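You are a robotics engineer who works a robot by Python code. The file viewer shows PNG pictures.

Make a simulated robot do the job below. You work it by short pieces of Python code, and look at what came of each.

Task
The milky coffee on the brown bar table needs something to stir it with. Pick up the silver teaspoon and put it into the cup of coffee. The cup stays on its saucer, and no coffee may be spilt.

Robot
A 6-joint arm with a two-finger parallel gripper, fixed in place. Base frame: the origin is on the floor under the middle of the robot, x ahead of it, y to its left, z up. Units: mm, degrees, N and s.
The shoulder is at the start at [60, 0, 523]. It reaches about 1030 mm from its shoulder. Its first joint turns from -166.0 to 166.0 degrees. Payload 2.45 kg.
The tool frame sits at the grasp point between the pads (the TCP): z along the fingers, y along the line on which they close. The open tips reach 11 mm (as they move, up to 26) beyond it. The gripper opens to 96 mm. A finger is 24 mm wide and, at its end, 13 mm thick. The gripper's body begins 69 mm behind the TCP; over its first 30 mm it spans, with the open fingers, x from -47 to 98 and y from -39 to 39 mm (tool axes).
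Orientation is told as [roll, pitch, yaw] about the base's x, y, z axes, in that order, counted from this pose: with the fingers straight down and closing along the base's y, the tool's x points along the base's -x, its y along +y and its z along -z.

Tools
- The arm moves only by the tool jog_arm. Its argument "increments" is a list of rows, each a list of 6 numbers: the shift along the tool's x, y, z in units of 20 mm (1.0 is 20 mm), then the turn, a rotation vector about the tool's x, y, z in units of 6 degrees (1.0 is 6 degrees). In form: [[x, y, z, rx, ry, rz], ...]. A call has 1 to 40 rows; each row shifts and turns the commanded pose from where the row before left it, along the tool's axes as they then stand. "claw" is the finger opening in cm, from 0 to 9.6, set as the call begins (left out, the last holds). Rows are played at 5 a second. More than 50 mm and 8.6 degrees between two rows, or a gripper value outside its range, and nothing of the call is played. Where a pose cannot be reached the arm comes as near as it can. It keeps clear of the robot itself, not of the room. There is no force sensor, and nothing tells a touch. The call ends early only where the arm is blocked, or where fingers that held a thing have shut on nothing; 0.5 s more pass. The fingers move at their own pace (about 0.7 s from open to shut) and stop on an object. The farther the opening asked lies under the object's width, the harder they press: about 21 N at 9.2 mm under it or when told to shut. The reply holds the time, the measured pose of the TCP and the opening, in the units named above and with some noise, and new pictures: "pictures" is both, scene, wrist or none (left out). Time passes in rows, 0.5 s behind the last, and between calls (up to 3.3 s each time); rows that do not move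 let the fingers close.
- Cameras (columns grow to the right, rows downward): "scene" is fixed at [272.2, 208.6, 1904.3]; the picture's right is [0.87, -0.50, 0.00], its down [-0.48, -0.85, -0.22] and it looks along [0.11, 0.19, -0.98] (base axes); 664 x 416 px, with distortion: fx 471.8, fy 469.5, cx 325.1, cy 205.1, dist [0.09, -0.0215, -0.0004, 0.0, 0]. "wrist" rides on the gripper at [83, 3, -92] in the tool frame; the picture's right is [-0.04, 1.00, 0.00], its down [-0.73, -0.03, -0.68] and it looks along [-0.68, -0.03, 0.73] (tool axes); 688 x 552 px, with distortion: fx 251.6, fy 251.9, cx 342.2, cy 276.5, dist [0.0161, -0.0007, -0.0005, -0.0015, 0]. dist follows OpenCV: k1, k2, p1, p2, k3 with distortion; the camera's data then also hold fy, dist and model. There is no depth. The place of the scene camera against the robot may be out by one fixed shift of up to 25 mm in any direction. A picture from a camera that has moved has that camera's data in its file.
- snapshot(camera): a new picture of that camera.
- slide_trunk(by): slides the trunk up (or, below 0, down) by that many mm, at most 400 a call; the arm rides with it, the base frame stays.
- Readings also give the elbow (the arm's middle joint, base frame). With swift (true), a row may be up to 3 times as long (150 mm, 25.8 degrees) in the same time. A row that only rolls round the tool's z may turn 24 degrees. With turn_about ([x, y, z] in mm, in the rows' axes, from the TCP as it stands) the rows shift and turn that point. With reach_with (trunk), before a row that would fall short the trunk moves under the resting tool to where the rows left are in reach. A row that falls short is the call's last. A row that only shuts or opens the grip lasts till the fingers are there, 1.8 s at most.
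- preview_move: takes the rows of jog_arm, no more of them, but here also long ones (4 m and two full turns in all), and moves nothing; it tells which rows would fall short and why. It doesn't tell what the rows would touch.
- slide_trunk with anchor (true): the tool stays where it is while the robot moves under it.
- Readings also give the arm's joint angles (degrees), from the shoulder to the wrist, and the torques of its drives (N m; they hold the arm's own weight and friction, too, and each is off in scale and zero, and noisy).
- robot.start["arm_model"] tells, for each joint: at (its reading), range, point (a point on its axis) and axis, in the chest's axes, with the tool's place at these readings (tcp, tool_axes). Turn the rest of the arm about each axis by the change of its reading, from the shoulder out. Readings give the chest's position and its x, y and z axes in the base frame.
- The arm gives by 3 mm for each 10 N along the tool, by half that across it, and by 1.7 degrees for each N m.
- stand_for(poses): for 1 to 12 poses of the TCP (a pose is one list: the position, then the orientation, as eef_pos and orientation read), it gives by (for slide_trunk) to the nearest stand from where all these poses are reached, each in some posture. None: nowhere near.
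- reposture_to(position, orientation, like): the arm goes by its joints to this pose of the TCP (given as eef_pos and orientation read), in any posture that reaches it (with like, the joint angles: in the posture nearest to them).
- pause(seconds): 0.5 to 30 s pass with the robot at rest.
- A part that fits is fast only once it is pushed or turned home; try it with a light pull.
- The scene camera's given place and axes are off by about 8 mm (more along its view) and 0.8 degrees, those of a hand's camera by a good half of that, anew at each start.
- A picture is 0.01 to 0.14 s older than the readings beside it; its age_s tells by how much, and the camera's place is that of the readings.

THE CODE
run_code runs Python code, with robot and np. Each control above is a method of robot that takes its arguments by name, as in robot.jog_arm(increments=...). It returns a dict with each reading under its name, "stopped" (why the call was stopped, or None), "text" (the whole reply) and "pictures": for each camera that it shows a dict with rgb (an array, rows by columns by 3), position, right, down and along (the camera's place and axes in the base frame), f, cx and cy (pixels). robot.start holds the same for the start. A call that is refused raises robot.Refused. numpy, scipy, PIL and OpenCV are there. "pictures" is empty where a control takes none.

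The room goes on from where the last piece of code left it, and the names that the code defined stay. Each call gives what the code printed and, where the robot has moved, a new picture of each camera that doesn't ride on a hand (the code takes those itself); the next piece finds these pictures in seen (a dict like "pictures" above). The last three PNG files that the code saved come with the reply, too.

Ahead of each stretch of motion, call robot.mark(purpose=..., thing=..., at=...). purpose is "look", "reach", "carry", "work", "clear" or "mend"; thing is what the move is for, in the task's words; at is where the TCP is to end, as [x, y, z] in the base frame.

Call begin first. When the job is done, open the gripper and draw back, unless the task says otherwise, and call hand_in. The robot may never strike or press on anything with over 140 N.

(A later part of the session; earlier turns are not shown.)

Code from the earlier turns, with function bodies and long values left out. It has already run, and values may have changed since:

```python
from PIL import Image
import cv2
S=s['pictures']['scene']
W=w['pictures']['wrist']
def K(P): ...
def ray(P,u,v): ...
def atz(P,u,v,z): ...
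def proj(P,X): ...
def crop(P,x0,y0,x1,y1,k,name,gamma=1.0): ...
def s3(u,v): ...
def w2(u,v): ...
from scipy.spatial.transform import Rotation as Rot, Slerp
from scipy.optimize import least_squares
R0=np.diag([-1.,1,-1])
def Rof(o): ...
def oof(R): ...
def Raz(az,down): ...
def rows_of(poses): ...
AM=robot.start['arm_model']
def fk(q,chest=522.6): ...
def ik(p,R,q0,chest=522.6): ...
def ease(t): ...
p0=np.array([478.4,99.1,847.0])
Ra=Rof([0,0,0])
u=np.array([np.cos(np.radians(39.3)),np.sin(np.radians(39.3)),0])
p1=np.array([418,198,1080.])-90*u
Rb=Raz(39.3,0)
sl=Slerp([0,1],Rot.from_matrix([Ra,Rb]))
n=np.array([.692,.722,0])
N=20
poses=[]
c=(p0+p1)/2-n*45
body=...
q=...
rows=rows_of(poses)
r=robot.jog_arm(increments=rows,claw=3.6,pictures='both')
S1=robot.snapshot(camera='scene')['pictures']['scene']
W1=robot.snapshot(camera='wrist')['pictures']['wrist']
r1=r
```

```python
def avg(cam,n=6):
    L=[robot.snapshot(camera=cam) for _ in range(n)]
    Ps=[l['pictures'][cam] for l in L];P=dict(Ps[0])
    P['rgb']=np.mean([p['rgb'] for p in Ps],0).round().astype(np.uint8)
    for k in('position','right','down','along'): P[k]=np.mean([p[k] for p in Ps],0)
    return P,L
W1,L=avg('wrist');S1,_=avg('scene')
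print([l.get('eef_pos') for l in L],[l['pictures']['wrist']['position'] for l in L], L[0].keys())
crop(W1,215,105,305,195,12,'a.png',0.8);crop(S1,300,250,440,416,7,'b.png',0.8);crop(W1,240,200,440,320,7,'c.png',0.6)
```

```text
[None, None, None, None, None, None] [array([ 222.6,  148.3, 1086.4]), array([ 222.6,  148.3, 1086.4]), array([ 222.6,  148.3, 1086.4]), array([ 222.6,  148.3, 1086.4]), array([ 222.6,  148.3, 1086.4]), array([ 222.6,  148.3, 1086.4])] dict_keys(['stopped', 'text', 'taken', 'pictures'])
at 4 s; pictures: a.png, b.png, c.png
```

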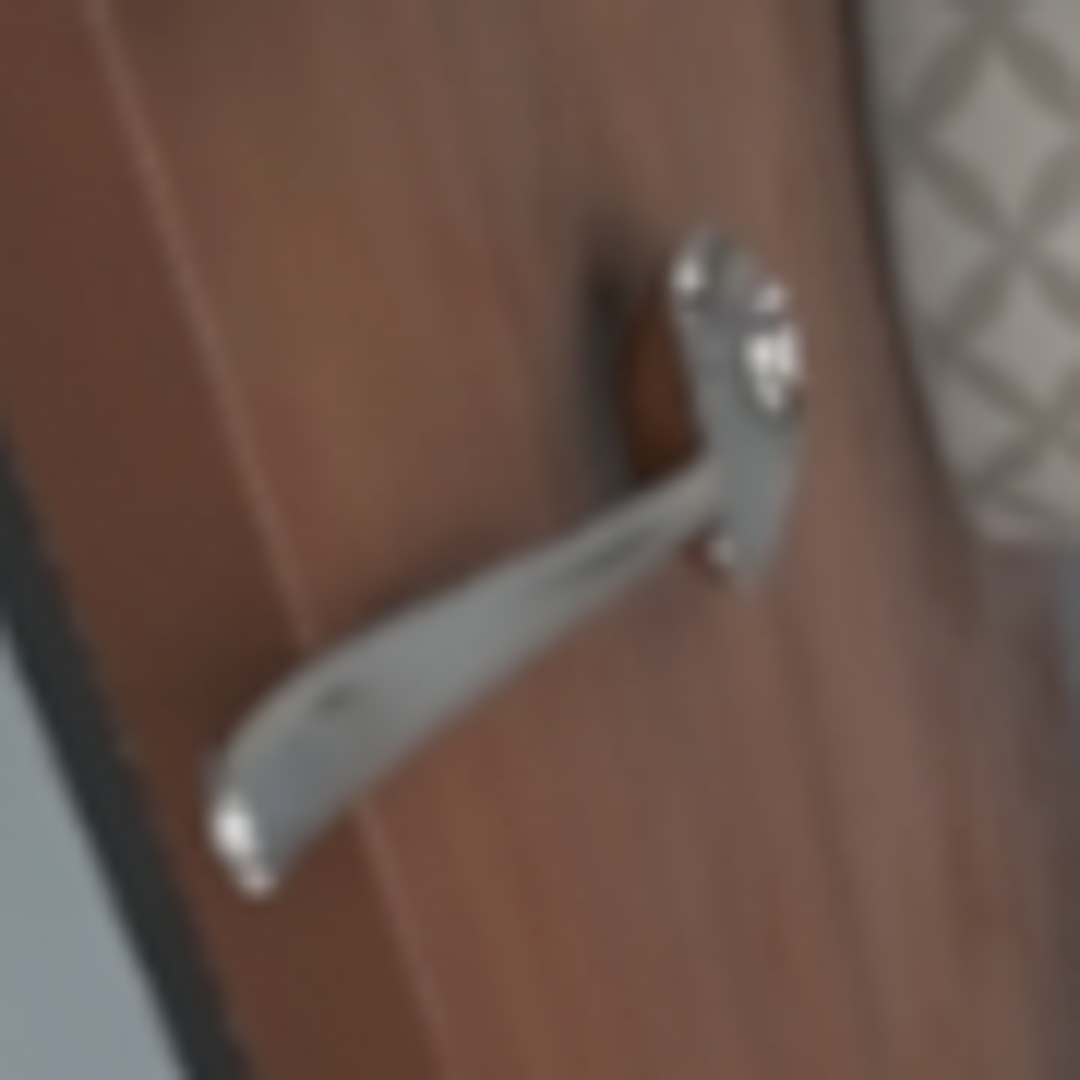

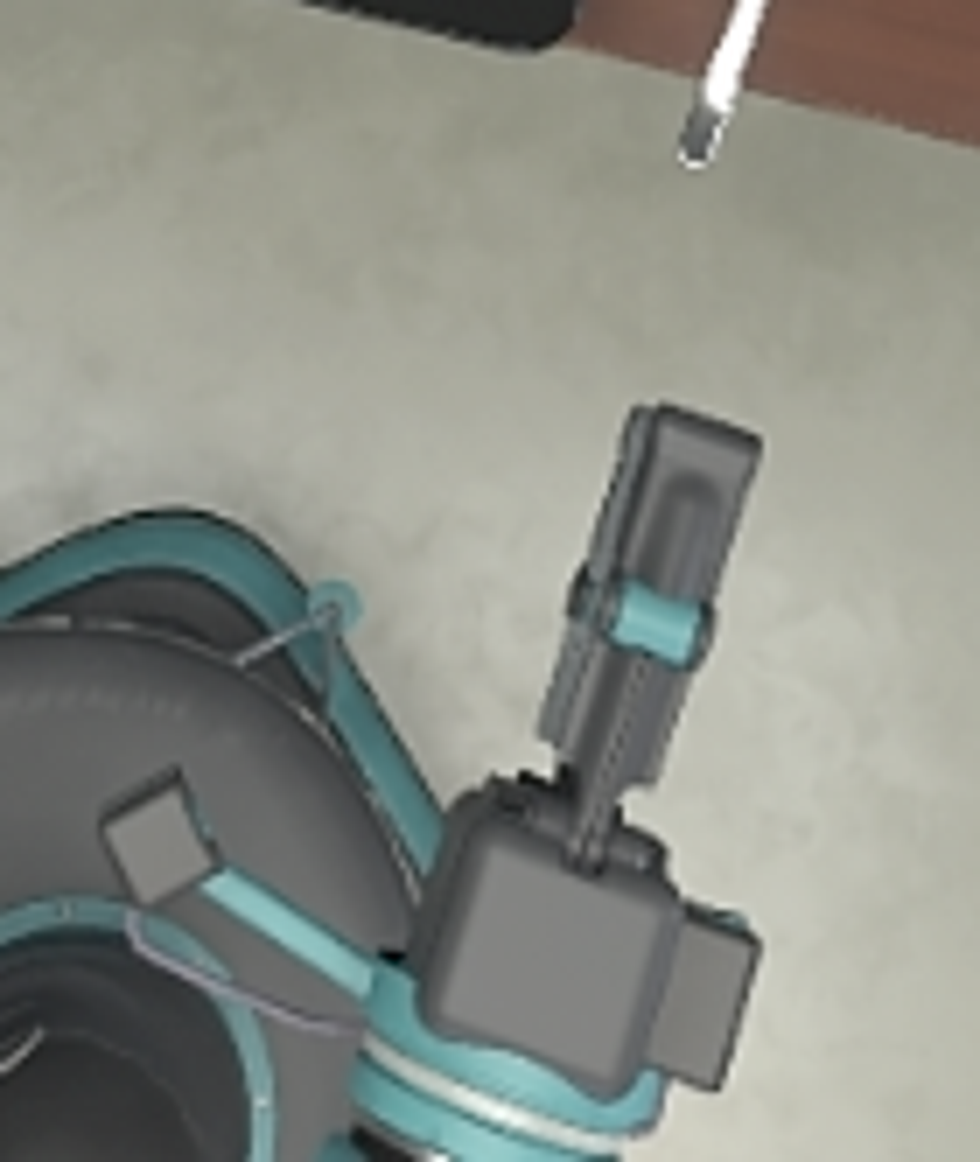

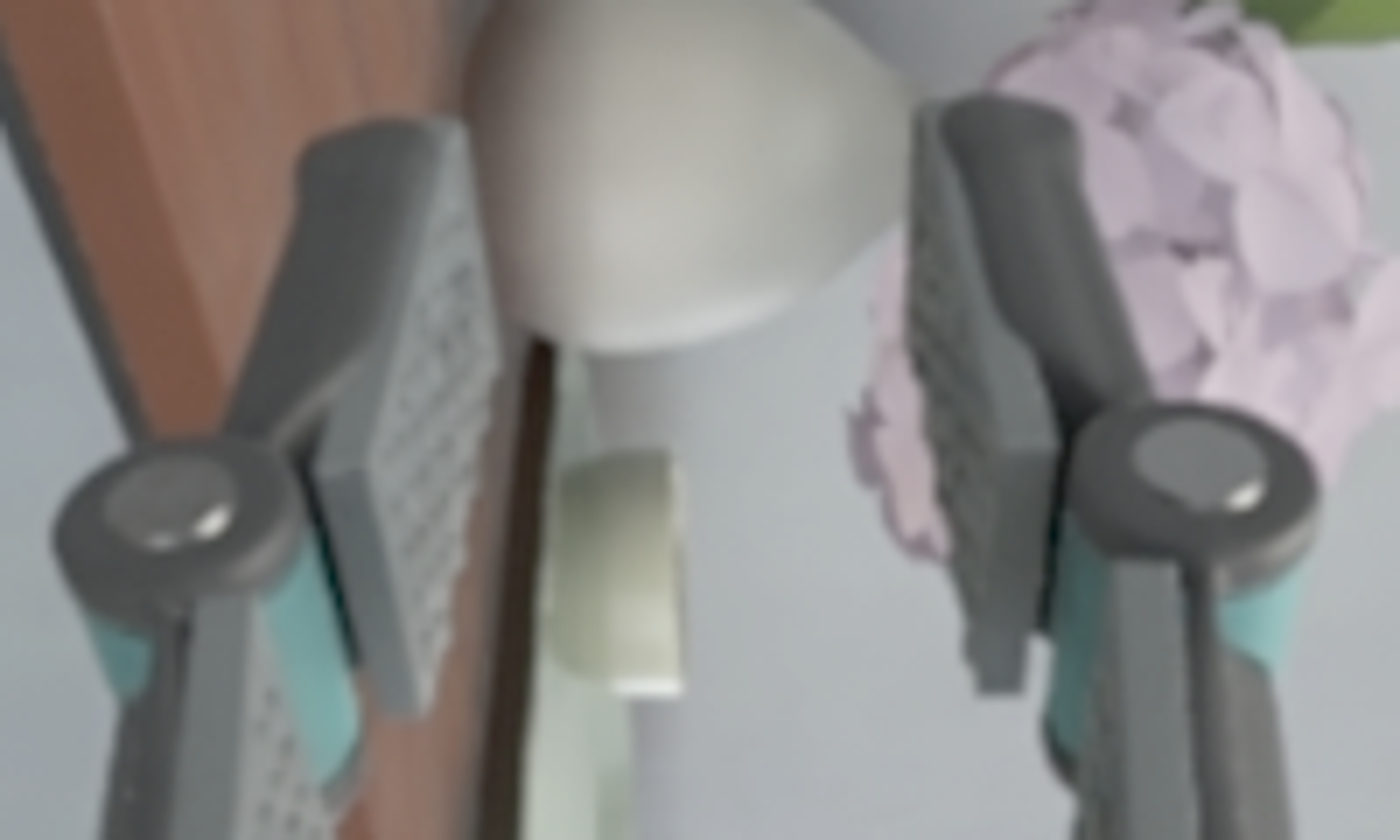

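```python
np.set_printoptions(precision=2,suppress=True)
def cp(x0,y0,k): return lambda u,v:(x0+(u+.5)/k-.5,y0+(v+.5)/k-.5)
def tri(*rays):
    A=np.zeros((3,3));b=np.zeros(3)
    for o,d in rays: M=np.eye(3)-np.outer(d,d);A+=M;b+=M@o
    X=np.linalg.solve(A,b);return X,[round(float(np.linalg.norm(np.cross(X-o,d))),1) for o,d in rays]
pm=np.array(r1['eef_pos']);Rm=Rof(r1['orientation'])
print('fk',fk(r1['joint angles'])[0],oof(fk(r1['joint angles'])[1]))
print('cam in tool',Rm.T@(W1['position']-pm),Rm.T@W1['along']*100,Rm.T@W1['right']*100, Rof([0,-.1,.1]).T@(W['position']-[478.9,99.1,846.7]),Rof([0,-.1,.1]).T@W['along']*100)
print(r1['pictures']['wrist']['position'])
wc=cp(240,200,7)
for nme,px,x in [('lo tip near',(460,118),11),('lo tip far',(500,360),-11),('lo rear near',(368,470),11),('lo rear far',(425,712),-11),('up tip near',(917,103),11),('up tip far',(907,345),-11),('up rear near',(998,452),11),('up rear far',(978,692),-11)]:
    o,d=ray(W1,*wc(*px));o=np.array([83,3,-92.]);d=Rm.T@d
    y=-17.9 if nme[0]=='l' else 17.9
    print(nme,o+d*(x-o[0])/d[0],o+d*(y-o[1])/d[1])
sc=cp(300,250,7)
for nme,px,y in [('tip up',(712,420),24),('knuckle',(655,628),40),('body top',(545,950),39),('cam front',(140,795),8)]:
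    X=atz(S1,*sc(*px),pm[2]+y);print(nme,X,Rm.T@(X-pm))
wa=cp(215,105,12);sa=cp(370,190,10)
print('end',tri(ray(W1,*wa(228,855)),ray(S1,*sa(290,840))))
print('tip',tri(ray(W1,*wa(790,300)),ray(S1,*sa(545,157))))
```

```text
fk [ 347.17  142.06 1080.33] [ 89.97  -0.14 -50.54]
cam in tool [ 82.74   5.95 -92.21] [-67.81  -2.78  73.44] [-3.98 99.92  0.11] [ 83.93   3.85 -95.55] [-67.65  -2.7   73.6 ]
[ 222.6  148.3 1086.4]
lo tip near [ 11.   -21.2   37.58] [ 20.82 -17.9   19.9 ]
lo tip far [-11.   -20.34  33.99] [ -1.17 -17.9   20.82]
lo rear near [ 11.   -22.27  -6.69] [ 23.44 -17.9  -21.43]
lo rear far [-11.   -21.88  -7.64] [  4.05 -17.9  -21.14]
up tip near [11.   16.18 37.46] [ 1.59 17.9  54.38]
up tip far [-11.    15.85  34.33] [-26.    17.9   54.49]
up rear near [11.   17.68 -6.75] [ 9.91 17.9  -5.46]
up rear far [-11.    17.71  -7.11] [-12.24  17.9   -5.99]
tip up [ 381.25  147.06 1104.9 ] [-19.2   23.88  29.45]
knuckle [ 343.43  115.79 1120.9 ] [-19.32  39.97 -19.59]
body top [ 286.26   69.9  1119.9 ] [-18.37  39.1  -92.9 ]
cam front [ 222.34  139.72 1088.9 ] [ 76.28   8.44 -97.87]
end (array([ 422.49,  207.3 , 1001.39]), [10.0, 10.0])
tip (array([ 530.72,  294.9 , 1012.7 ]), [10.8, 10.8])
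at 4 s; pictures: none, as the robot has not moved
```

```python
crop(W,145,215,275,345,8,'a.png',0.6);crop(W,405,210,535,340,8,'b.png',0.6);crop(W1,170,330,510,440,4,'c.png',0.5)
```

```text
at 4 s; pictures: a.png, b.png, c.png
```

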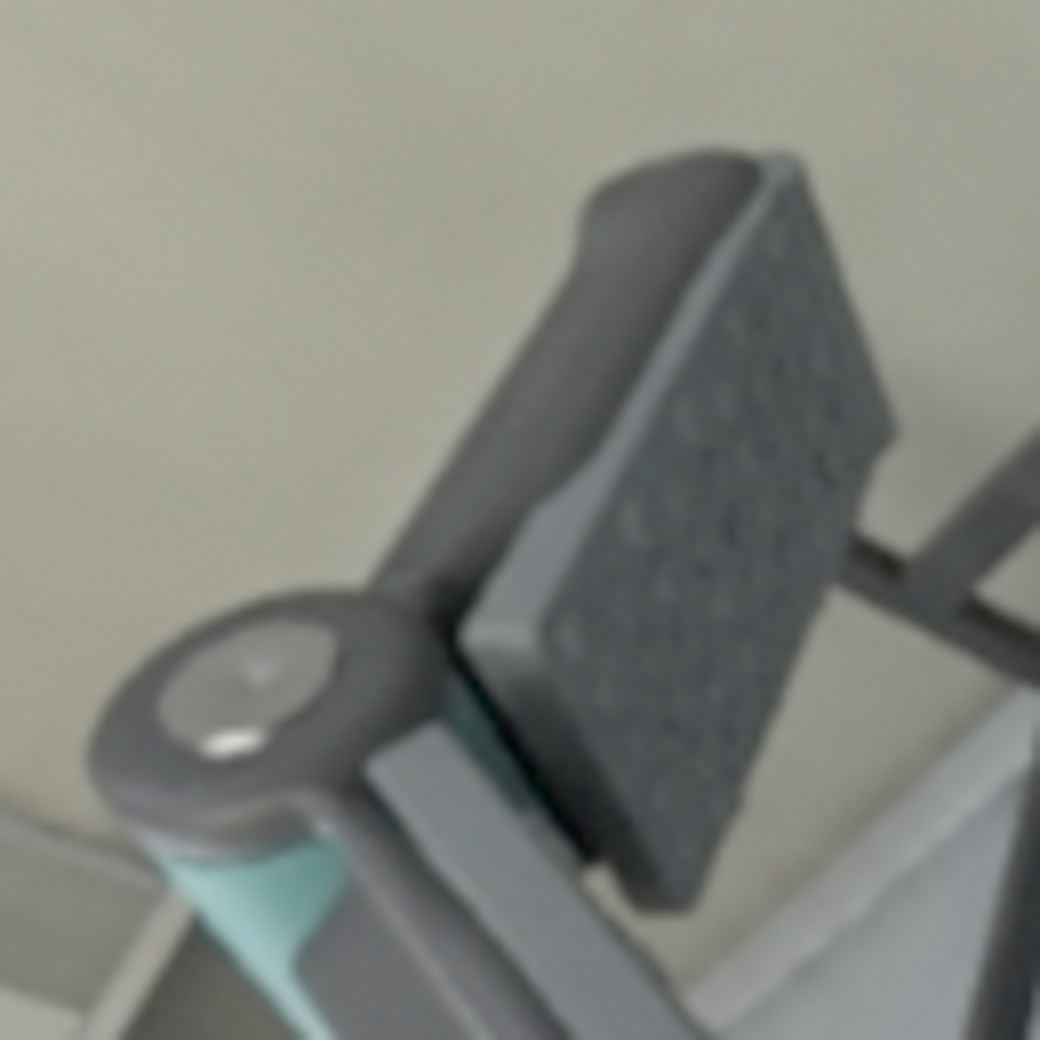

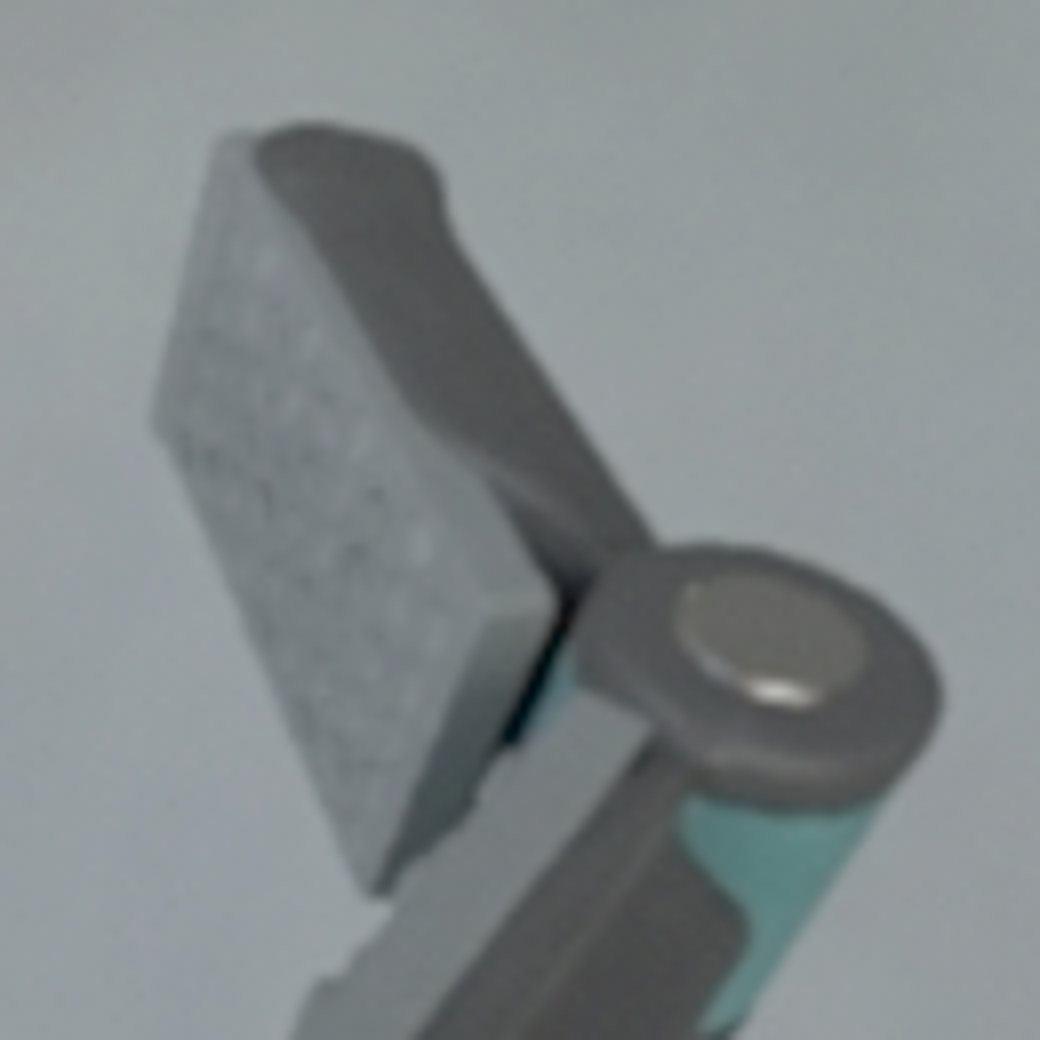

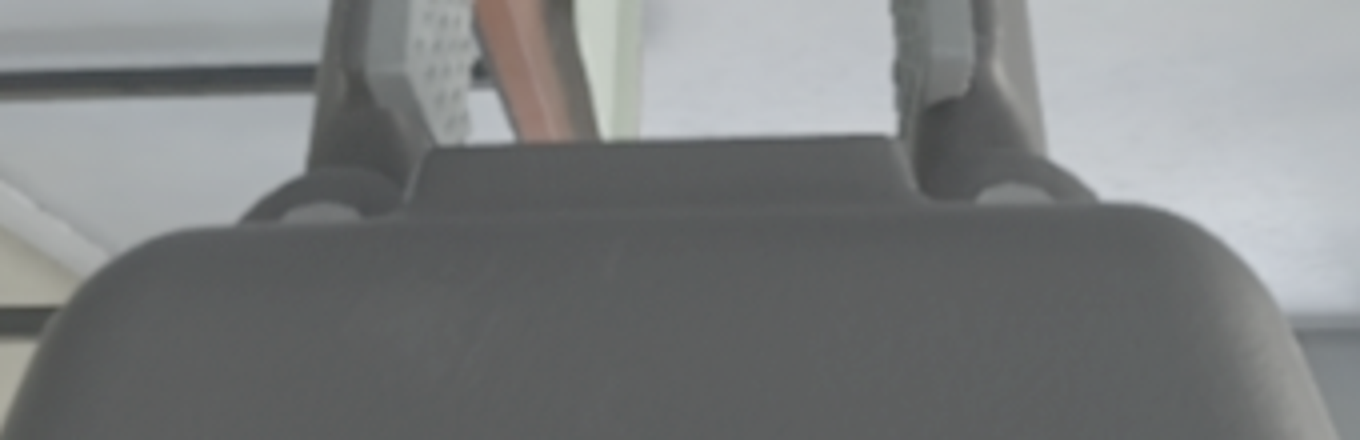

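```python
Rc0=np.array([Rm.T@W1[k] for k in('right','down','along')]).T
U,_,Vt=np.linalg.svd(Rc0);Rc0=U@Vt
A_=cp(145,215,8);B_=cp(405,210,8)
obs=[(0,-1,'tn',A_(797,152)),(0,-1,'tf',A_(900,432)),(0,-1,'rn',A_(540,637)),(0,-1,'rf',A_(690,912)),(0,-1,'k',A_(247,688)),
(0,1,'tn',B_(220,132)),(0,1,'tf',B_(148,420)),(0,1,'rn',B_(482,610)),(0,1,'rf',B_(368,895)),(0,1,'k',B_(768,638)),
(1,-1,'tn',wc(460,118)),(1,-1,'tf',wc(500,360)),(1,-1,'rn',wc(368,470)),(1,-1,'rf',wc(428,712)),(1,-1,'k',wc(168,500)),
(1,1,'tn',wc(917,103)),(1,1,'tf',wc(907,345)),(1,1,'rn',wc(998,452)),(1,1,'rf',wc(978,692)),(1,1,'k',wc(1200,463))]
def mk(pos,Rc): return dict(W1,position=pos,right=Rc[:,0],down=Rc[:,1],along=Rc[:,2])
def f(x):
    pos=np.array([83,3,-92.])+x[:3];Rc=Rot.from_rotvec(np.radians(x[3:6])).as_matrix()@Rc0
    z1,Lp,hw,dt,dr,kx,ky,kz,z0=x[6:];res=[]
    for i,s_,k,px in obs:
        h=(48,17.9)[i];zt=(z0,z1)[i]
        X={'tn':(hw,s_*(h+dt),zt),'tf':(-hw,s_*(h+dt),zt),'rn':(hw,s_*(h+dr),zt-Lp),'rf':(-hw,s_*(h+dr),zt-Lp),'k':(kx,s_*(h+ky),zt-kz)}[k]
        res+=list((proj(mk(pos,Rc),X)[0]-px)/.5)
    return np.r_[res,x[:3]/5,x[3:6]/.5,(z0-11)/.7]
o=least_squares(f,np.r_[np.zeros(6),24,42,11,0,0,14,10,45,11]);print(o.x,np.abs(o.fun).max());print(o.fun)
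camp=np.array([83,3,-92.])+o.x[:3];camR=Rot.from_rotvec(np.radians(o.x[3:6])).as_matrix()@Rc0
```

```text
[ 0.21  1.61 -7.6  -0.45 -0.5   0.12 26.12 42.11 11.67  0.25  1.81 13.25
 13.07 46.26 11.15] 1.746828254332911
[ 0.58  1.1  -0.31 -1.15 -1.75 -0.19  1.24  0.17  0.74 -0.49 -0.3   1.44
  1.15 -0.26  0.16 -0.86 -1.51  0.68  1.11 -0.06  0.05  1.21 -0.64 -1.19
  0.21 -0.26 -0.4   0.85  0.2   0.28 -0.63  0.27 -0.38 -1.29  0.47 -1.66
 -0.14  1.3  -0.25  0.25  0.04  0.32 -1.52 -0.9  -1.01  0.24  0.21]
at 4 s; pictures: none, as the robot has not moved
```

```python
def wcam(P,p,R):
    Rc=R@camR;return dict(P,position=p+R@camp,right=Rc[:,0],down=Rc[:,1],along=Rc[:,2])
def pose_of(r):
    pf,Rf,_=fk(r['joint angles'],r['chest position'][2]);return np.array(r['eef_pos']),Rof(r['orientation'])
pm1=np.array([346.8,142.6,1080.6]);Rm1=Rof([90.05,-.15,-50.52])
W1c=wcam(W1,pm1,Rm1)
Rs0=np.array([S[k] for k in('right','down','along')]).T
def scam(P,x):
    Rc=Rot.from_rotvec(np.radians(x[3:6])).as_matrix()@Rs0
    return dict(P,position=S['position']+x[:3],right=Rc[:,0],down=Rc[:,1],along=Rc[:,2])
def g(x):
    C=scam(S1,x);res=[]
    for X,px in [((0,22,26),(712,420)),((0,39,-20),(655,628)),((0,39,-93),(545,950))]:
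        e=(proj(C,pm1+Rm1@X)[0]-sc(*px));res+=list(e/(.7 if X[2]>-50 else 2))
    for a,b in [((228,855),(290,840)),((790,300),(545,157))]:
        (o1,d1),(o2,d2)=ray(W1c,*wa(*a)),ray(C,*sa(*b));nn=np.cross(d1,d2);res.append((o1-o2)@nn/np.linalg.norm(nn)/2)
    return np.r_[res,x[:3]/14,x[3:]/.6]
o=least_squares(g,np.zeros(6));sx=o.x;print(sx,o.fun);Sc=scam(S1,sx)
for nme,a,b in [('end',(228,855),(290,840)),('edge',(345,715),(335,720)),('neck',(712,485),(468,365)),('tip',(790,300),(545,157))]:
    print(nme,tri(ray(W1c,*wa(*a)),ray(Sc,*sa(*b))))
def plane(P,a,b):
    o,d1=ray(P,*a);_,d2=ray(P,*b);nn=np.cross(d1,d2);return o,nn/np.linalg.norm(nn)
def hit(rr,pl): o,d=rr;return o+d*((pl[0]-o)@pl[1])/(d@pl[1])
pl=plane(Sc,sa(110,665),sa(990,882))
for px in[(92,10),(300,630),(370,820),(445,1070)]: print('edge',hit(ray(W1c,*wa(*px)),pl))
```

```text
[ -7.82   9.9  -13.98   0.14   0.29  -0.01] [-0.43  0.95  0.16 -1.02  0.28  0.08 -0.23  0.01 -0.56  0.71 -1.    0.23
  0.48 -0.02]
end (array([ 411.43,  209.91, 1001.48]), [0.2, 0.2])
edge (array([ 430.28,  225.03, 1002.18]), [0.1, 0.1])
neck (array([ 486.24,  267.1 , 1013.06]), [2.4, 2.4])
tip (array([ 519.14,  296.05, 1013.26]), [0.0, 0.0])
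edge [ 400.32  253.56 1001.86]
edge [ 426.05  229.13 1001.15]
edge [ 435.62  219.95 1001.36]
edge [ 449.99  206.43 1000.33]
at 4 s; pictures: none, as the robot has not moved
```

```python
def bez(pts,t):
    pts=[np.array(p,float) for p in pts]
    while len(pts)>1: pts=[(1-t)*a+t*b for a,b in zip(pts[:-1],pts[1:])]
    return pts[0]
def path(pts,Ra,Rb,N):
    sl=Slerp([0,1],Rot.from_matrix([Ra,Rb]))
    return [(bez(pts,ease(i/N)),sl(ease(i/N)).as_matrix()) for i in range(N+1)]
az=39.0;u=np.array([np.cos(np.radians(az)),np.sin(np.radians(az)),0])
end=np.array([411.4,209.9,1002.0]);p2=end-36*u;R2=Raz(az,0)
rows=rows_of(path([pm1,p2-22*u+[0,0,8],p2],Rm1,R2,9))
t=robot.preview_move(increments=rows)['text'];print(t,ik(p2,R2,np.array(r1['joint angles'])))
if t.startswith('every'):
    robot.mark(purpose='reach',thing='silver teaspoon',at=[float(v) for v in p2])
    r2=robot.jog_arm(increments=rows);print(r2['text'],fk(r2['joint angles'],r2['chest position'][2])[0],p2)
    W2,_=avg('wrist',4);S2,_=avg('scene',4)
    Image.fromarray(W2['rgb']).resize((1376,1104),Image.LANCZOS).save('w.png');crop(W2,280,100,400,260,7,'a.png',.7);crop(S2,350,190,460,340,8,'b.png',.8)
```

```text
every row is in reach (array([-17.6 , -35.53,   0.  , 113.77,  62.49,  24.29,  29.74]), np.float64(7.411366198981163e-12))
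time: 6.4
eef_pos: [384.0, 186.1, 1000.7]
orientation: [90.0, 0.0, -51.2]
gripper_width: 35.5
joint angles: [-17.1, -35.5, 0.0, 113.9, 62.9, 24.4, 29.3]
joint torques: [-0.58, 2.5, 0.39, -10.33, 0.69, -0.77, -0.15]
elbow: [-139.9, -61.5, 885.5]
joints allow a turn about the tool's z of: [140.0, -200.0]
trunk travel left (down, up): [-58.0, 92.0]
chest position: [0.1, -0.9, 522.6]
chest axes: [[1.0, 0.0, 0.0], [0.0, 1.0, -0.0001], [0.0, 0.0001, 1.0]] [ 385.1   185.09 1000.85] [ 383.42  187.24 1002.  ]
at 6 s; pictures: scene, w.png, a.png, b.png
```

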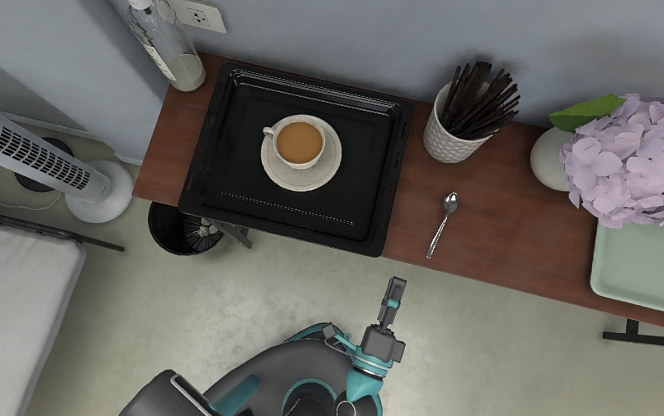

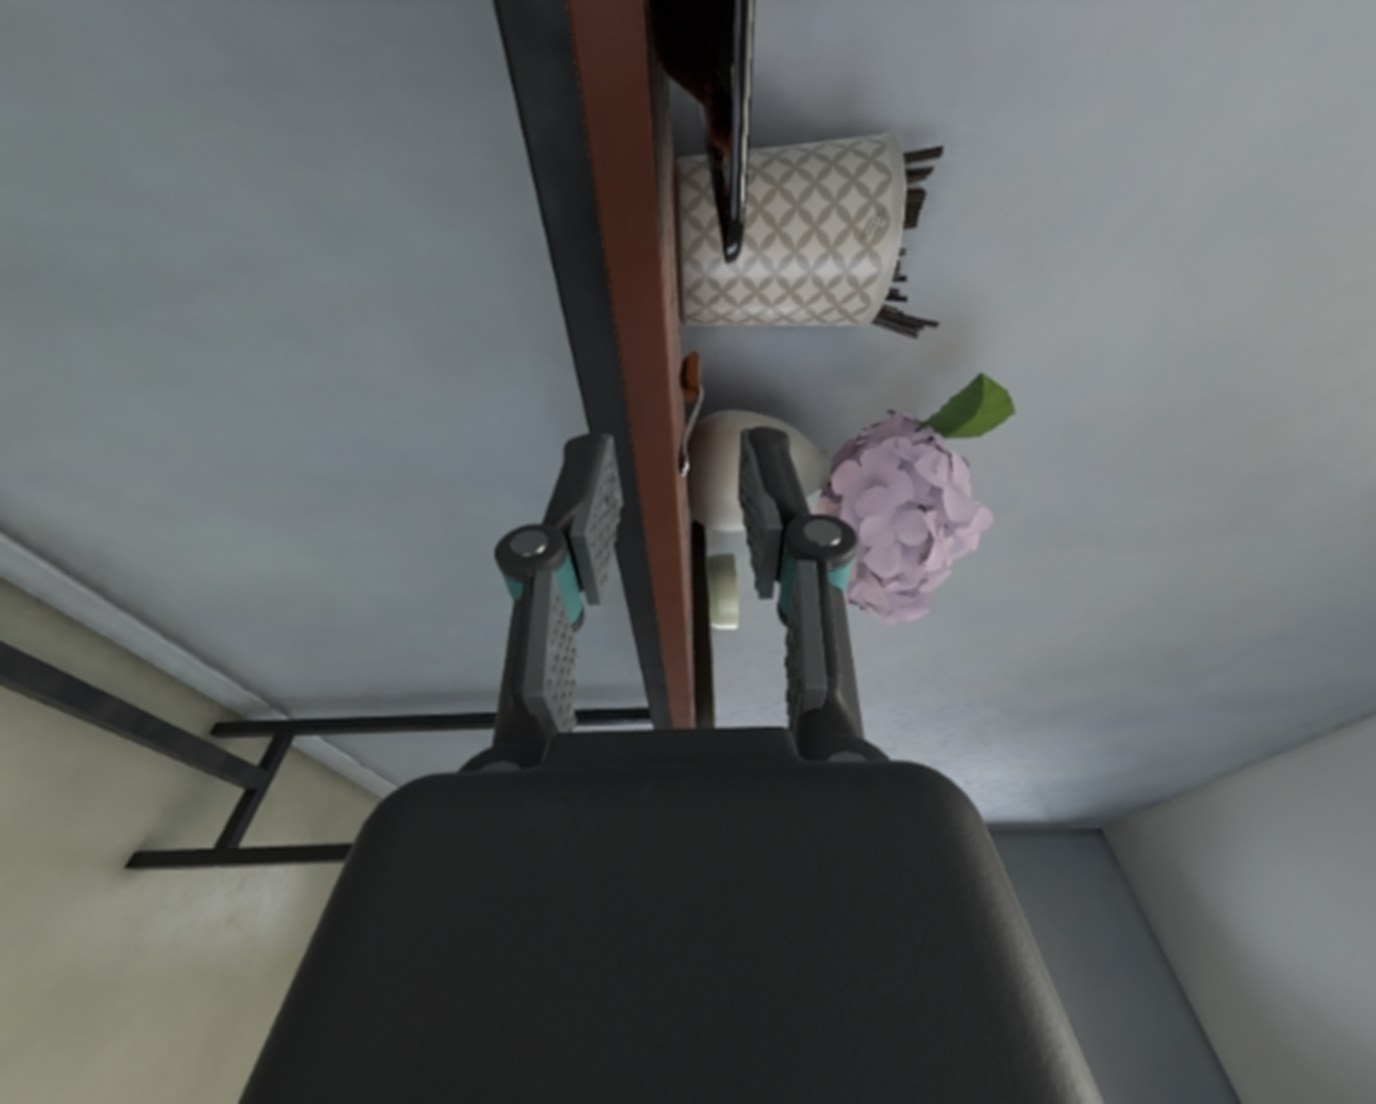

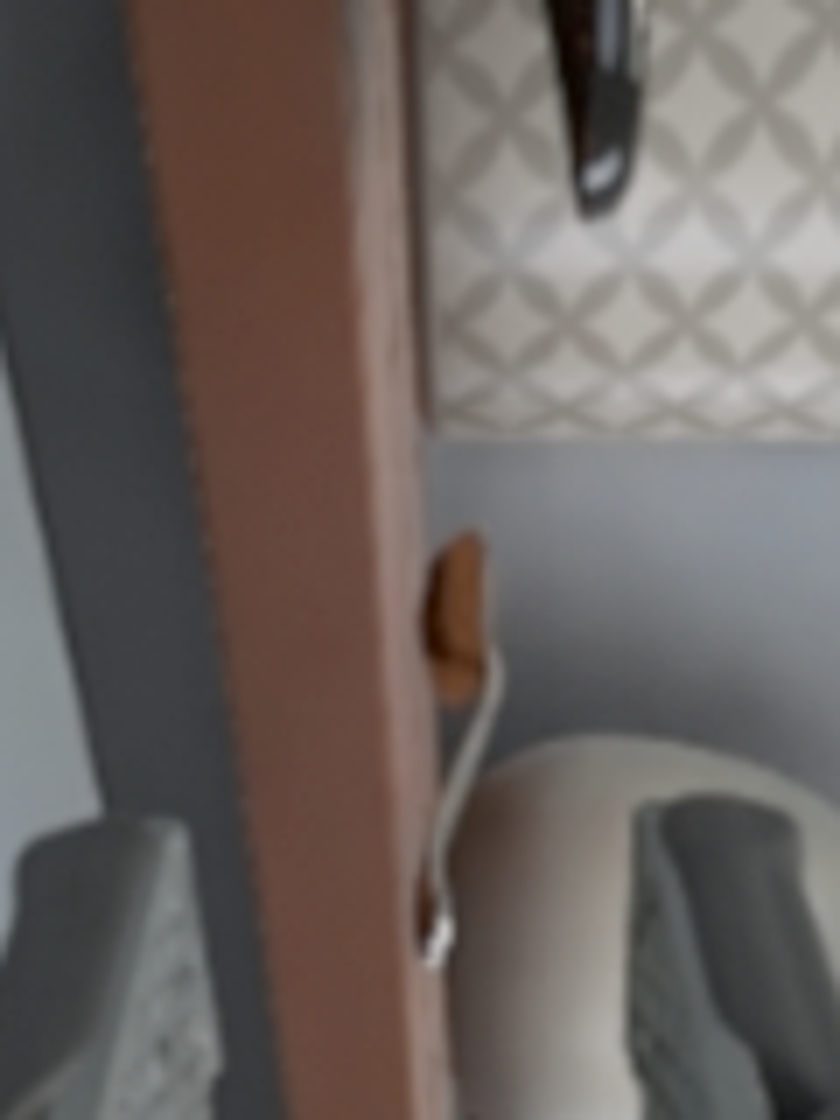

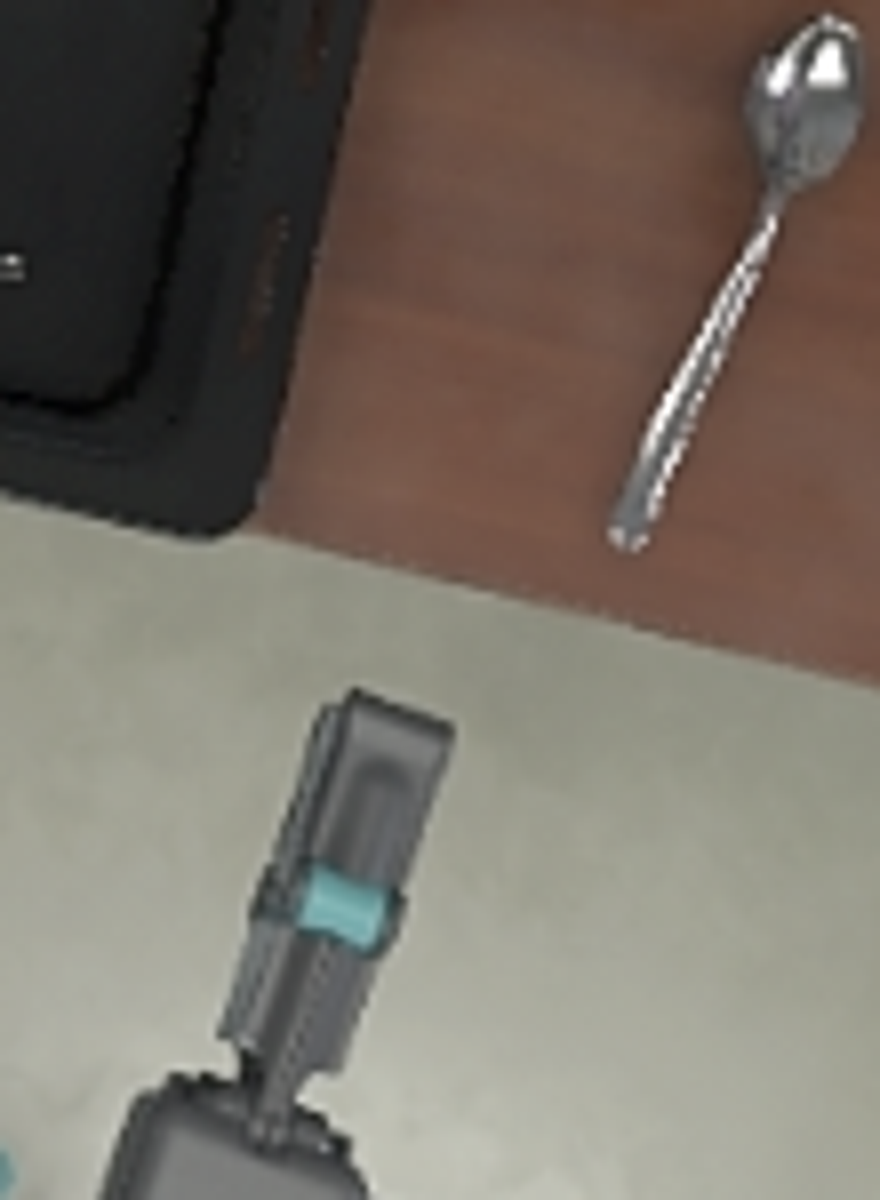

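```python
pm2=np.array([384.0,186.1,1001.0]);Rm2=Rof([90,0,-51.15]);W2c=wcam(W2,pm2,Rm2)
sb=cp(350,190,8);wb=cp(280,100,7)
def g(x):
    C=scam(S1,x);res=[]
    for X,px in [((0,22,26),(712,420)),((0,39,-20),(655,628)),((0,39,-93),(545,950))]:
        e=(proj(C,pm1+Rm1@X)[0]-sc(*px));res+=list(e/(.7 if X[2]>-50 else 2))
    for X,px in [((0,22,26),(405,706)),((0,39,-20),(345,910))]:
        res+=list((proj(C,pm2+Rm2@X)[0]-sb(*px))/.7)
    for a,b in [((228,855),(290,840)),((790,300),(545,157))]:
        (o1,d1),(o2,d2)=ray(W1c,*wa(*a)),ray(C,*sa(*b));nn=np.cross(d1,d2);res.append((o1-o2)@nn/np.linalg.norm(nn)/2)
    return np.r_[res,x[:3]/14,x[3:]/.6]
o=least_squares(g,np.zeros(6));sx=o.x;print(sx,o.fun);Sc=scam(S2,sx)
pl=plane(Sc,sa(110,665),sa(990,882));plw=plane(W1c,wa(92,10),wa(445,1070))
for px in[(345,100),(372,500),(398,850),(415,1100)]: print('edge',hit(ray(W2c,*wb(*px)),pl),hit(ray(W2c,*wb(*px)),plw))
E=atz(Sc,*sb(622,550),1003);T=atz(Sc,*sb(836,17),1011);print(E,T,np.linalg.norm(T-E),np.degrees(np.arctan2(*(T-E)[[1,0]])))
print('end',tri(ray(W2c,*wb(434,962)),ray(Sc,*sb(622,550))))
us=(T-E)*[1,1,0];us/=np.linalg.norm(us);vs=np.cross([0,0,1],us)
for px,off in[((437,935),3),((432,890),4),((437,850),5),((452,800),5),((475,750),3),((492,700),2),((495,665),2),((475,535),6),((424,620),0)]:
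    X=hit(ray(W2c,*wb(*px)),(E+off*vs,vs));print(px,'s',round((X-E)@us,1),'z',round(X[2],1))
crop(S2,405,180,485,270,12,'a.png',.8);crop(S2,255,105,350,200,12,'b.png',1.6)
```

```text
[ -5.02   8.04 -16.7    0.27   0.49   0.02] [ 0.    1.01  0.47 -0.8   0.34  0.26 -0.73  0.72 -0.43 -1.3  -0.55 -0.32
 -0.36  0.57 -1.19  0.46  0.82  0.03]
edge [391.11 262.33 998.68] [400.07 267.17 998.23]
edge [413.28 241.19 998.48] [422.24 244.17 998.08]
edge [440.77 214.94 998.51] [448.28 216.   998.22]
edge [467.97 188.99 998.36] [473.93 189.   998.15]
[ 471.35  208.21 1003.  ] [ 581.46  290.6  1011.  ] 137.7557292378884 36.808308203176196
end (array([ 471.89,  206.96, 1001.16]), [1.2, 1.2])
(437, 935) s -3.6 z 1001.8
(432, 890) s 5.2 z 1001.3
(437, 850) s 13.3 z 1002.0
(452, 800) s 26.4 z 1004.0
(475, 750) s 44.8 z 1007.4
(492, 700) s 62.9 z 1010.2
(495, 665) s 75.3 z 1011.0
(475, 535) s 119.3 z 1009.1
(424, 620) s 98.7 z 1000.1
at 6 s; pictures: a.png, b.png
```

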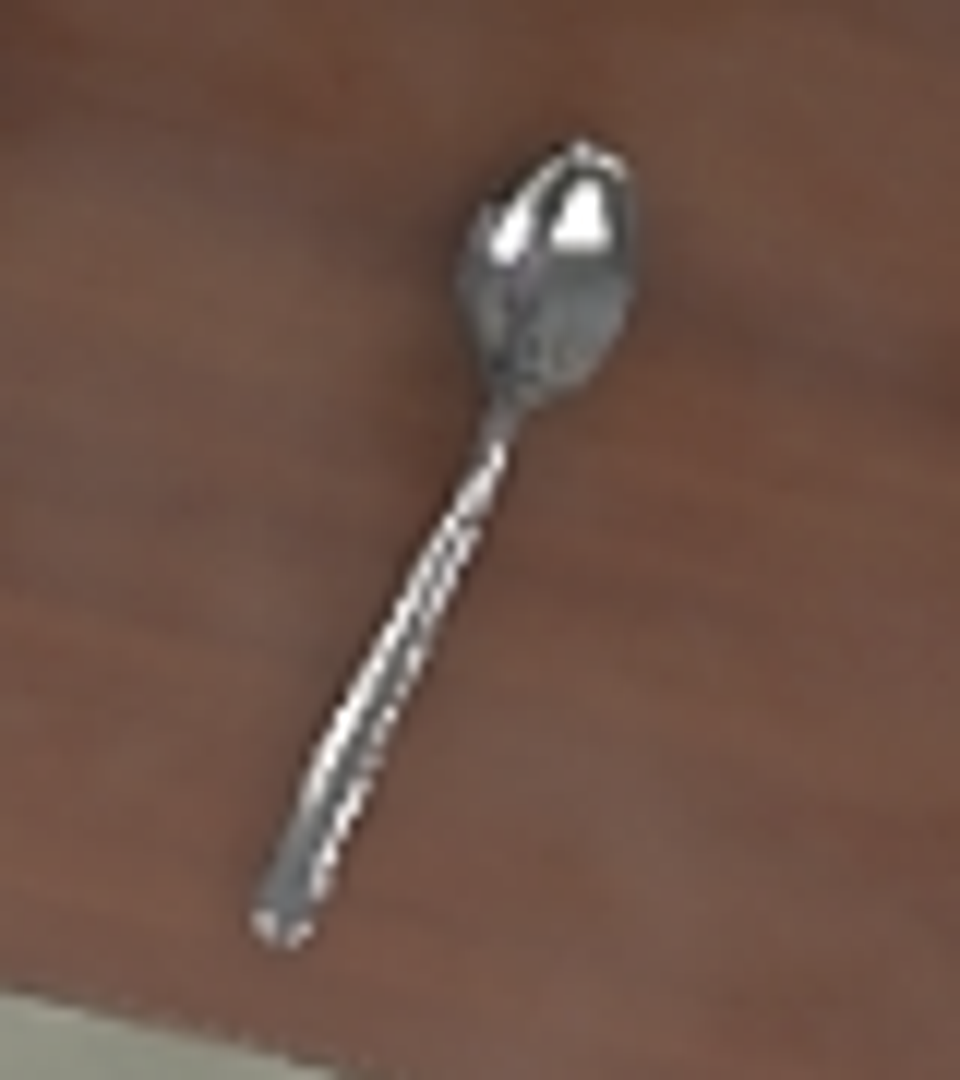

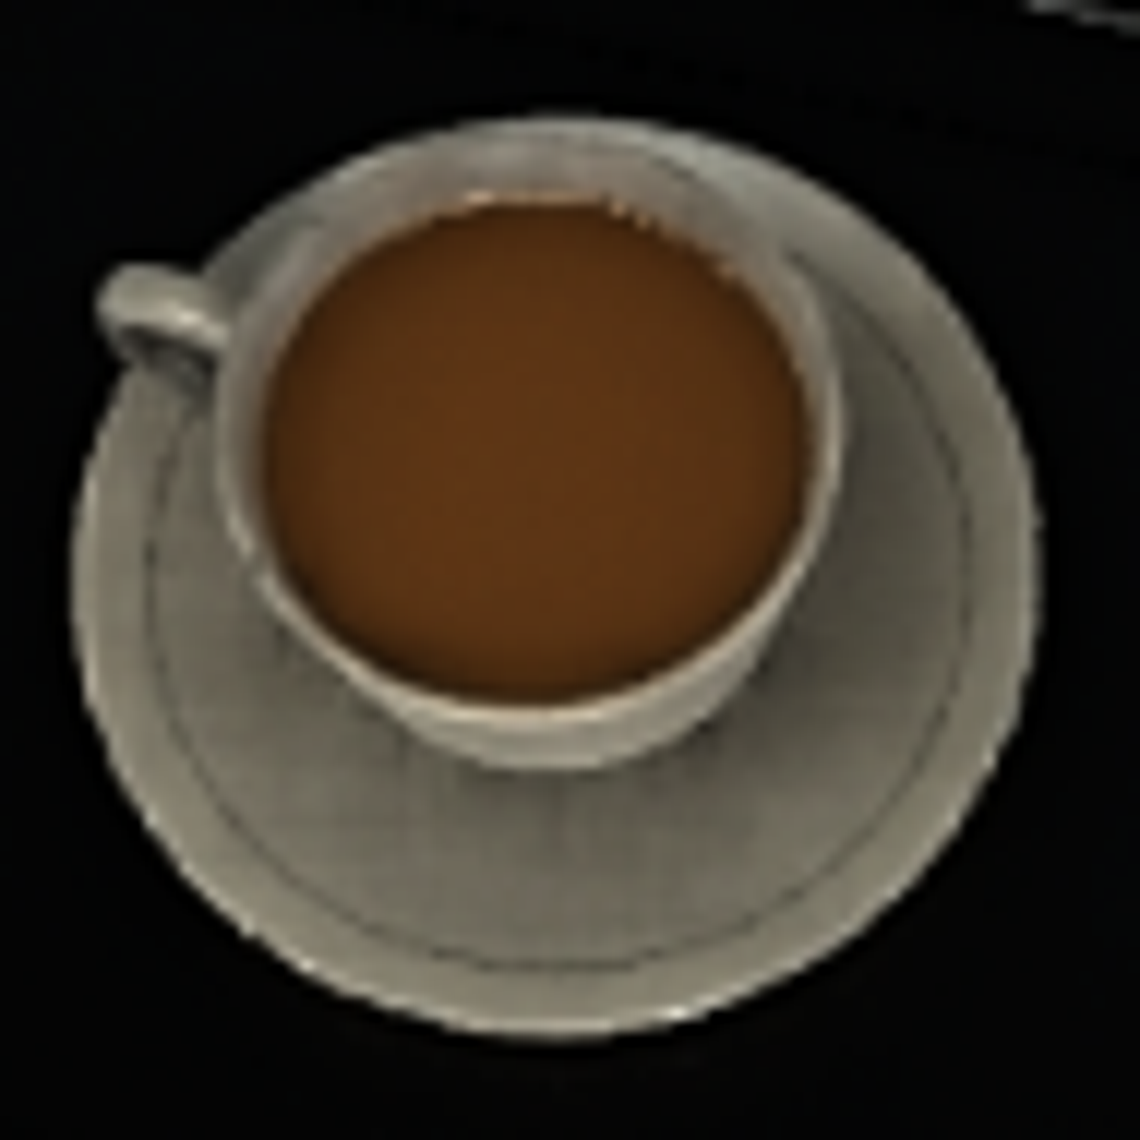

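```python
cb=cp(255,105,12)
def circ(P,pxs,z):
    X=np.array([atz(P,*p,z)[:2] for p in pxs]);o=least_squares(lambda c:np.linalg.norm(X-c[:2],axis=1)-c[2],np.r_[X.mean(0),40]);return o.x,np.abs(o.fun).max().round(1)
rim=[cb(*p) for p in[(215,420),(845,420),(530,728),(540,130),(300,628),(770,618),(690,172)]]
sau=[cb(*p) for p in[(70,580),(1042,580),(555,115),(555,1040),(242,935),(900,250)]]
cof=[cb(*p) for p in[(262,460),(812,460),(540,200),(345,275),(730,275)]]
for z in(1012,1020,1028): print('saucer',z,circ(Sc,sau,z))
for z in(1070,1080,1090,1100): print('rim',z,circ(Sc,rim,z),'coffee',z-15,circ(Sc,cof,z-15))
def Rdown(az,th): return Rof([0,-(90-th),az])
lim=np.array(AM['range'])
for th in(70,75,80,83):
    Rg=Rdown(36.8,th);G=E+30*us;G[2]=1000+12*np.cos(np.radians(th));pg=G-26*Rg[:,2]
    for dz in(0,25,50): print(th,dz,pg,ik(pg+[0,0,dz],Rg,np.array([-25,10,0,50,0,100,0.]),614))
```

```text
saucer 1012 (array([368.01, 505.48,  78.89]), np.float64(0.2))
saucer 1020 (array([367.09, 502.84,  78.17]), np.float64(0.2))
saucer 1028 (array([366.17, 500.2 ,  77.45]), np.float64(0.2))
rim 1070 (array([369.42, 508.57,  47.9 ]), np.float64(0.5)) coffee 1055 (array([369.42, 508.81,  42.61]), np.float64(0.2))
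rim 1080 (array([368.16, 505.  ,  47.32]), np.float64(0.5)) coffee 1065 (array([368.2, 505.3,  42.1]), np.float64(0.2))
rim 1090 (array([366.91, 501.43,  46.73]), np.float64(0.5)) coffee 1075 (array([366.97, 501.79,  41.59]), np.float64(0.2))
rim 1100 (array([365.66, 497.86,  46.15]), np.float64(0.5)) coffee 1085 (array([365.74, 498.28,  41.08]), np.float64(0.2))
70 0 [ 488.25  220.86 1028.54] (array([-25.53,   6.34,   0.  ,  56.04,   3.86,  97.97, -10.07]), np.float64(2.573335906226897e-13))
70 25 [ 488.25  220.86 1028.54] (array([-25.53,   9.49,   0.  ,  47.29,   3.94, 103.55,  -9.68]), np.float64(3.7708316557579316e-13))
70 50 [ 488.25  220.86 1028.54] (array([-25.53,  14.15,   0.  ,  35.54,   4.09, 110.63,  -9.16]), np.float64(1.3519265263708922e-13))
75 0 [ 489.99  222.15 1028.22] (array([-26.07,  10.43,   0.  ,  49.65,   2.86, 105.16,  -9.63]), np.float64(2.5718961547752377e-13))
75 25 [ 489.99  222.15 1028.22] (array([-26.07,  14.41,   0.  ,  39.18,   2.96, 111.64,  -9.28]), np.float64(5.829628107366086e-11))
75 50 [ 489.99  222.15 1028.22] (array([-26.07,  22.53,   0.  ,  20.23,   3.27, 122.47,  -8.62]), np.float64(3.845367587355505e-12))
80 0 [ 491.76  223.48 1027.69] (array([-26.57,  14.95,   0.  ,  42.54,   1.91, 112.67,  -9.34]), np.float64(5.454531543545882e-13))
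80 25 [ 491.76  223.48 1027.69] (array([-26.57,  20.66,   0.  ,  28.46,   2.05, 121.03,  -9.02]), np.float64(1.6641478336965394e-12))
80 50 [ 491.76  223.48 1027.69] (array([-26.56,  27.65,   0.  ,  11.46,   2.34, 130.11,  -8.55]), np.float64(10.650948813832002))
83 0 [ 492.84  224.28 1027.27] (array([-26.86,  17.98,   0.  ,  37.68,   1.35, 117.45,  -9.25]), np.float64(6.6538797154230836e-12))
83 25 [ 492.84  224.28 1027.27] (array([-26.86,  27.43,   0.  ,  15.79,   1.56, 129.88,  -8.87]), np.float64(8.576714186378189e-13))
83 50 [ 492.84  224.28 1027.27] (array([-26.84,  28.21,   0.  ,  11.46,   1.66, 131.91,  -8.75]), np.float64(17.98740120533282))
at 6 s; pictures: none, as the robot has not moved
```

```python
azs=36.8
G=E+41*us;G[2]=1003.4
R3=Rdown(azs,71);p3=G+[0,0,24]-4*us-26*R3[:,2]
print(p3,ik(p3,R3,np.array([-25,10,0,50,0,100,0.]),612))
robot.mark(purpose='reach',thing='silver teaspoon',at=[float(v) for v in p3])
r=robot.slide_trunk(by=90);print(r['text'])
ps=pm2+[0,0,r['chest position'][2]-522.6]
P_=path([ps,p3+[0,0,28]-25*us,p3],Rm2,R3,20);rows=rows_of(P_)
print(np.linalg.norm(np.array(rows)[:,3:],axis=1).max()*6, min((p+body[:8]@R.T)[:,2].min() for p,R in P_))
t=robot.preview_move(increments=rows)['text'];print(t)
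if t.startswith('every'):
    r3=robot.jog_arm(increments=rows,claw=2.8);print(r3['text'],fk(r3['joint angles'],r3['chest position'][2])[0],p3)
    W3,_=avg('wrist',4);S3,_=avg('scene',4)
    Image.fromarray(W3['rgb']).resize((1376,1104),Image.LANCZOS).save('w.png');crop(W3,270,170,420,370,6,'a.png',.8)
```

```text
[ 494.2   225.31 1051.98] (array([-25.83,  11.8 ,   0.  ,  43.74,   3.69, 105.76,  -9.39]), np.float64(1.3553749281957587e-12))
time: 8.1
eef_pos: [385.0, 185.2, 1091.8]
orientation: [90.0, 0.0, -51.2]
gripper_width: 35.5
joint angles: [-17.2, -35.5, 0.0, 113.8, 62.7, 24.4, 29.5]
joint torques: [0.36, 2.85, 0.46, -10.46, 0.56, -0.61, 0.0]
elbow: [-138.8, -60.2, 974.9]
trunk travel left (down, up): [-148.0, 2.0]
chest position: [-0.5, -0.0, 612.5]
chest axes: [[1.0, 0.0, 0.0], [0.0, 1.0, -0.0001], [0.0, 0.0001, 1.0]]
8.124401514215126 1038.6078928782763
every row is in reach
time: 12.5
eef_pos: [494.3, 225.9, 1052.4]
orientation: [0.2, -18.9, 36.8]
gripper_width: 28.1
joint angles: [-25.6, 11.9, 0.0, 43.6, 4.0, 105.9, -9.6]
joint torques: [0.16, -14.6, 0.39, -7.53, 0.22, -0.35, -0.04]
elbow: [173.5, 54.6, 1008.1]
joints allow a turn about the tool's z of: [180.0, -160.0]
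trunk travel left (down, up): [-148.0, 2.0]
chest position: [-0.5, -0.0, 612.5]
chest axes: [[1.0, 0.0, -0.0001], [0.0, 1.0, -0.0002], [0.0001, 0.0002, 1.0]] [ 494.69  224.65 1052.42] [ 494.2   225.31 1051.98]
at 12 s; pictures: scene, w.png, a.png
```

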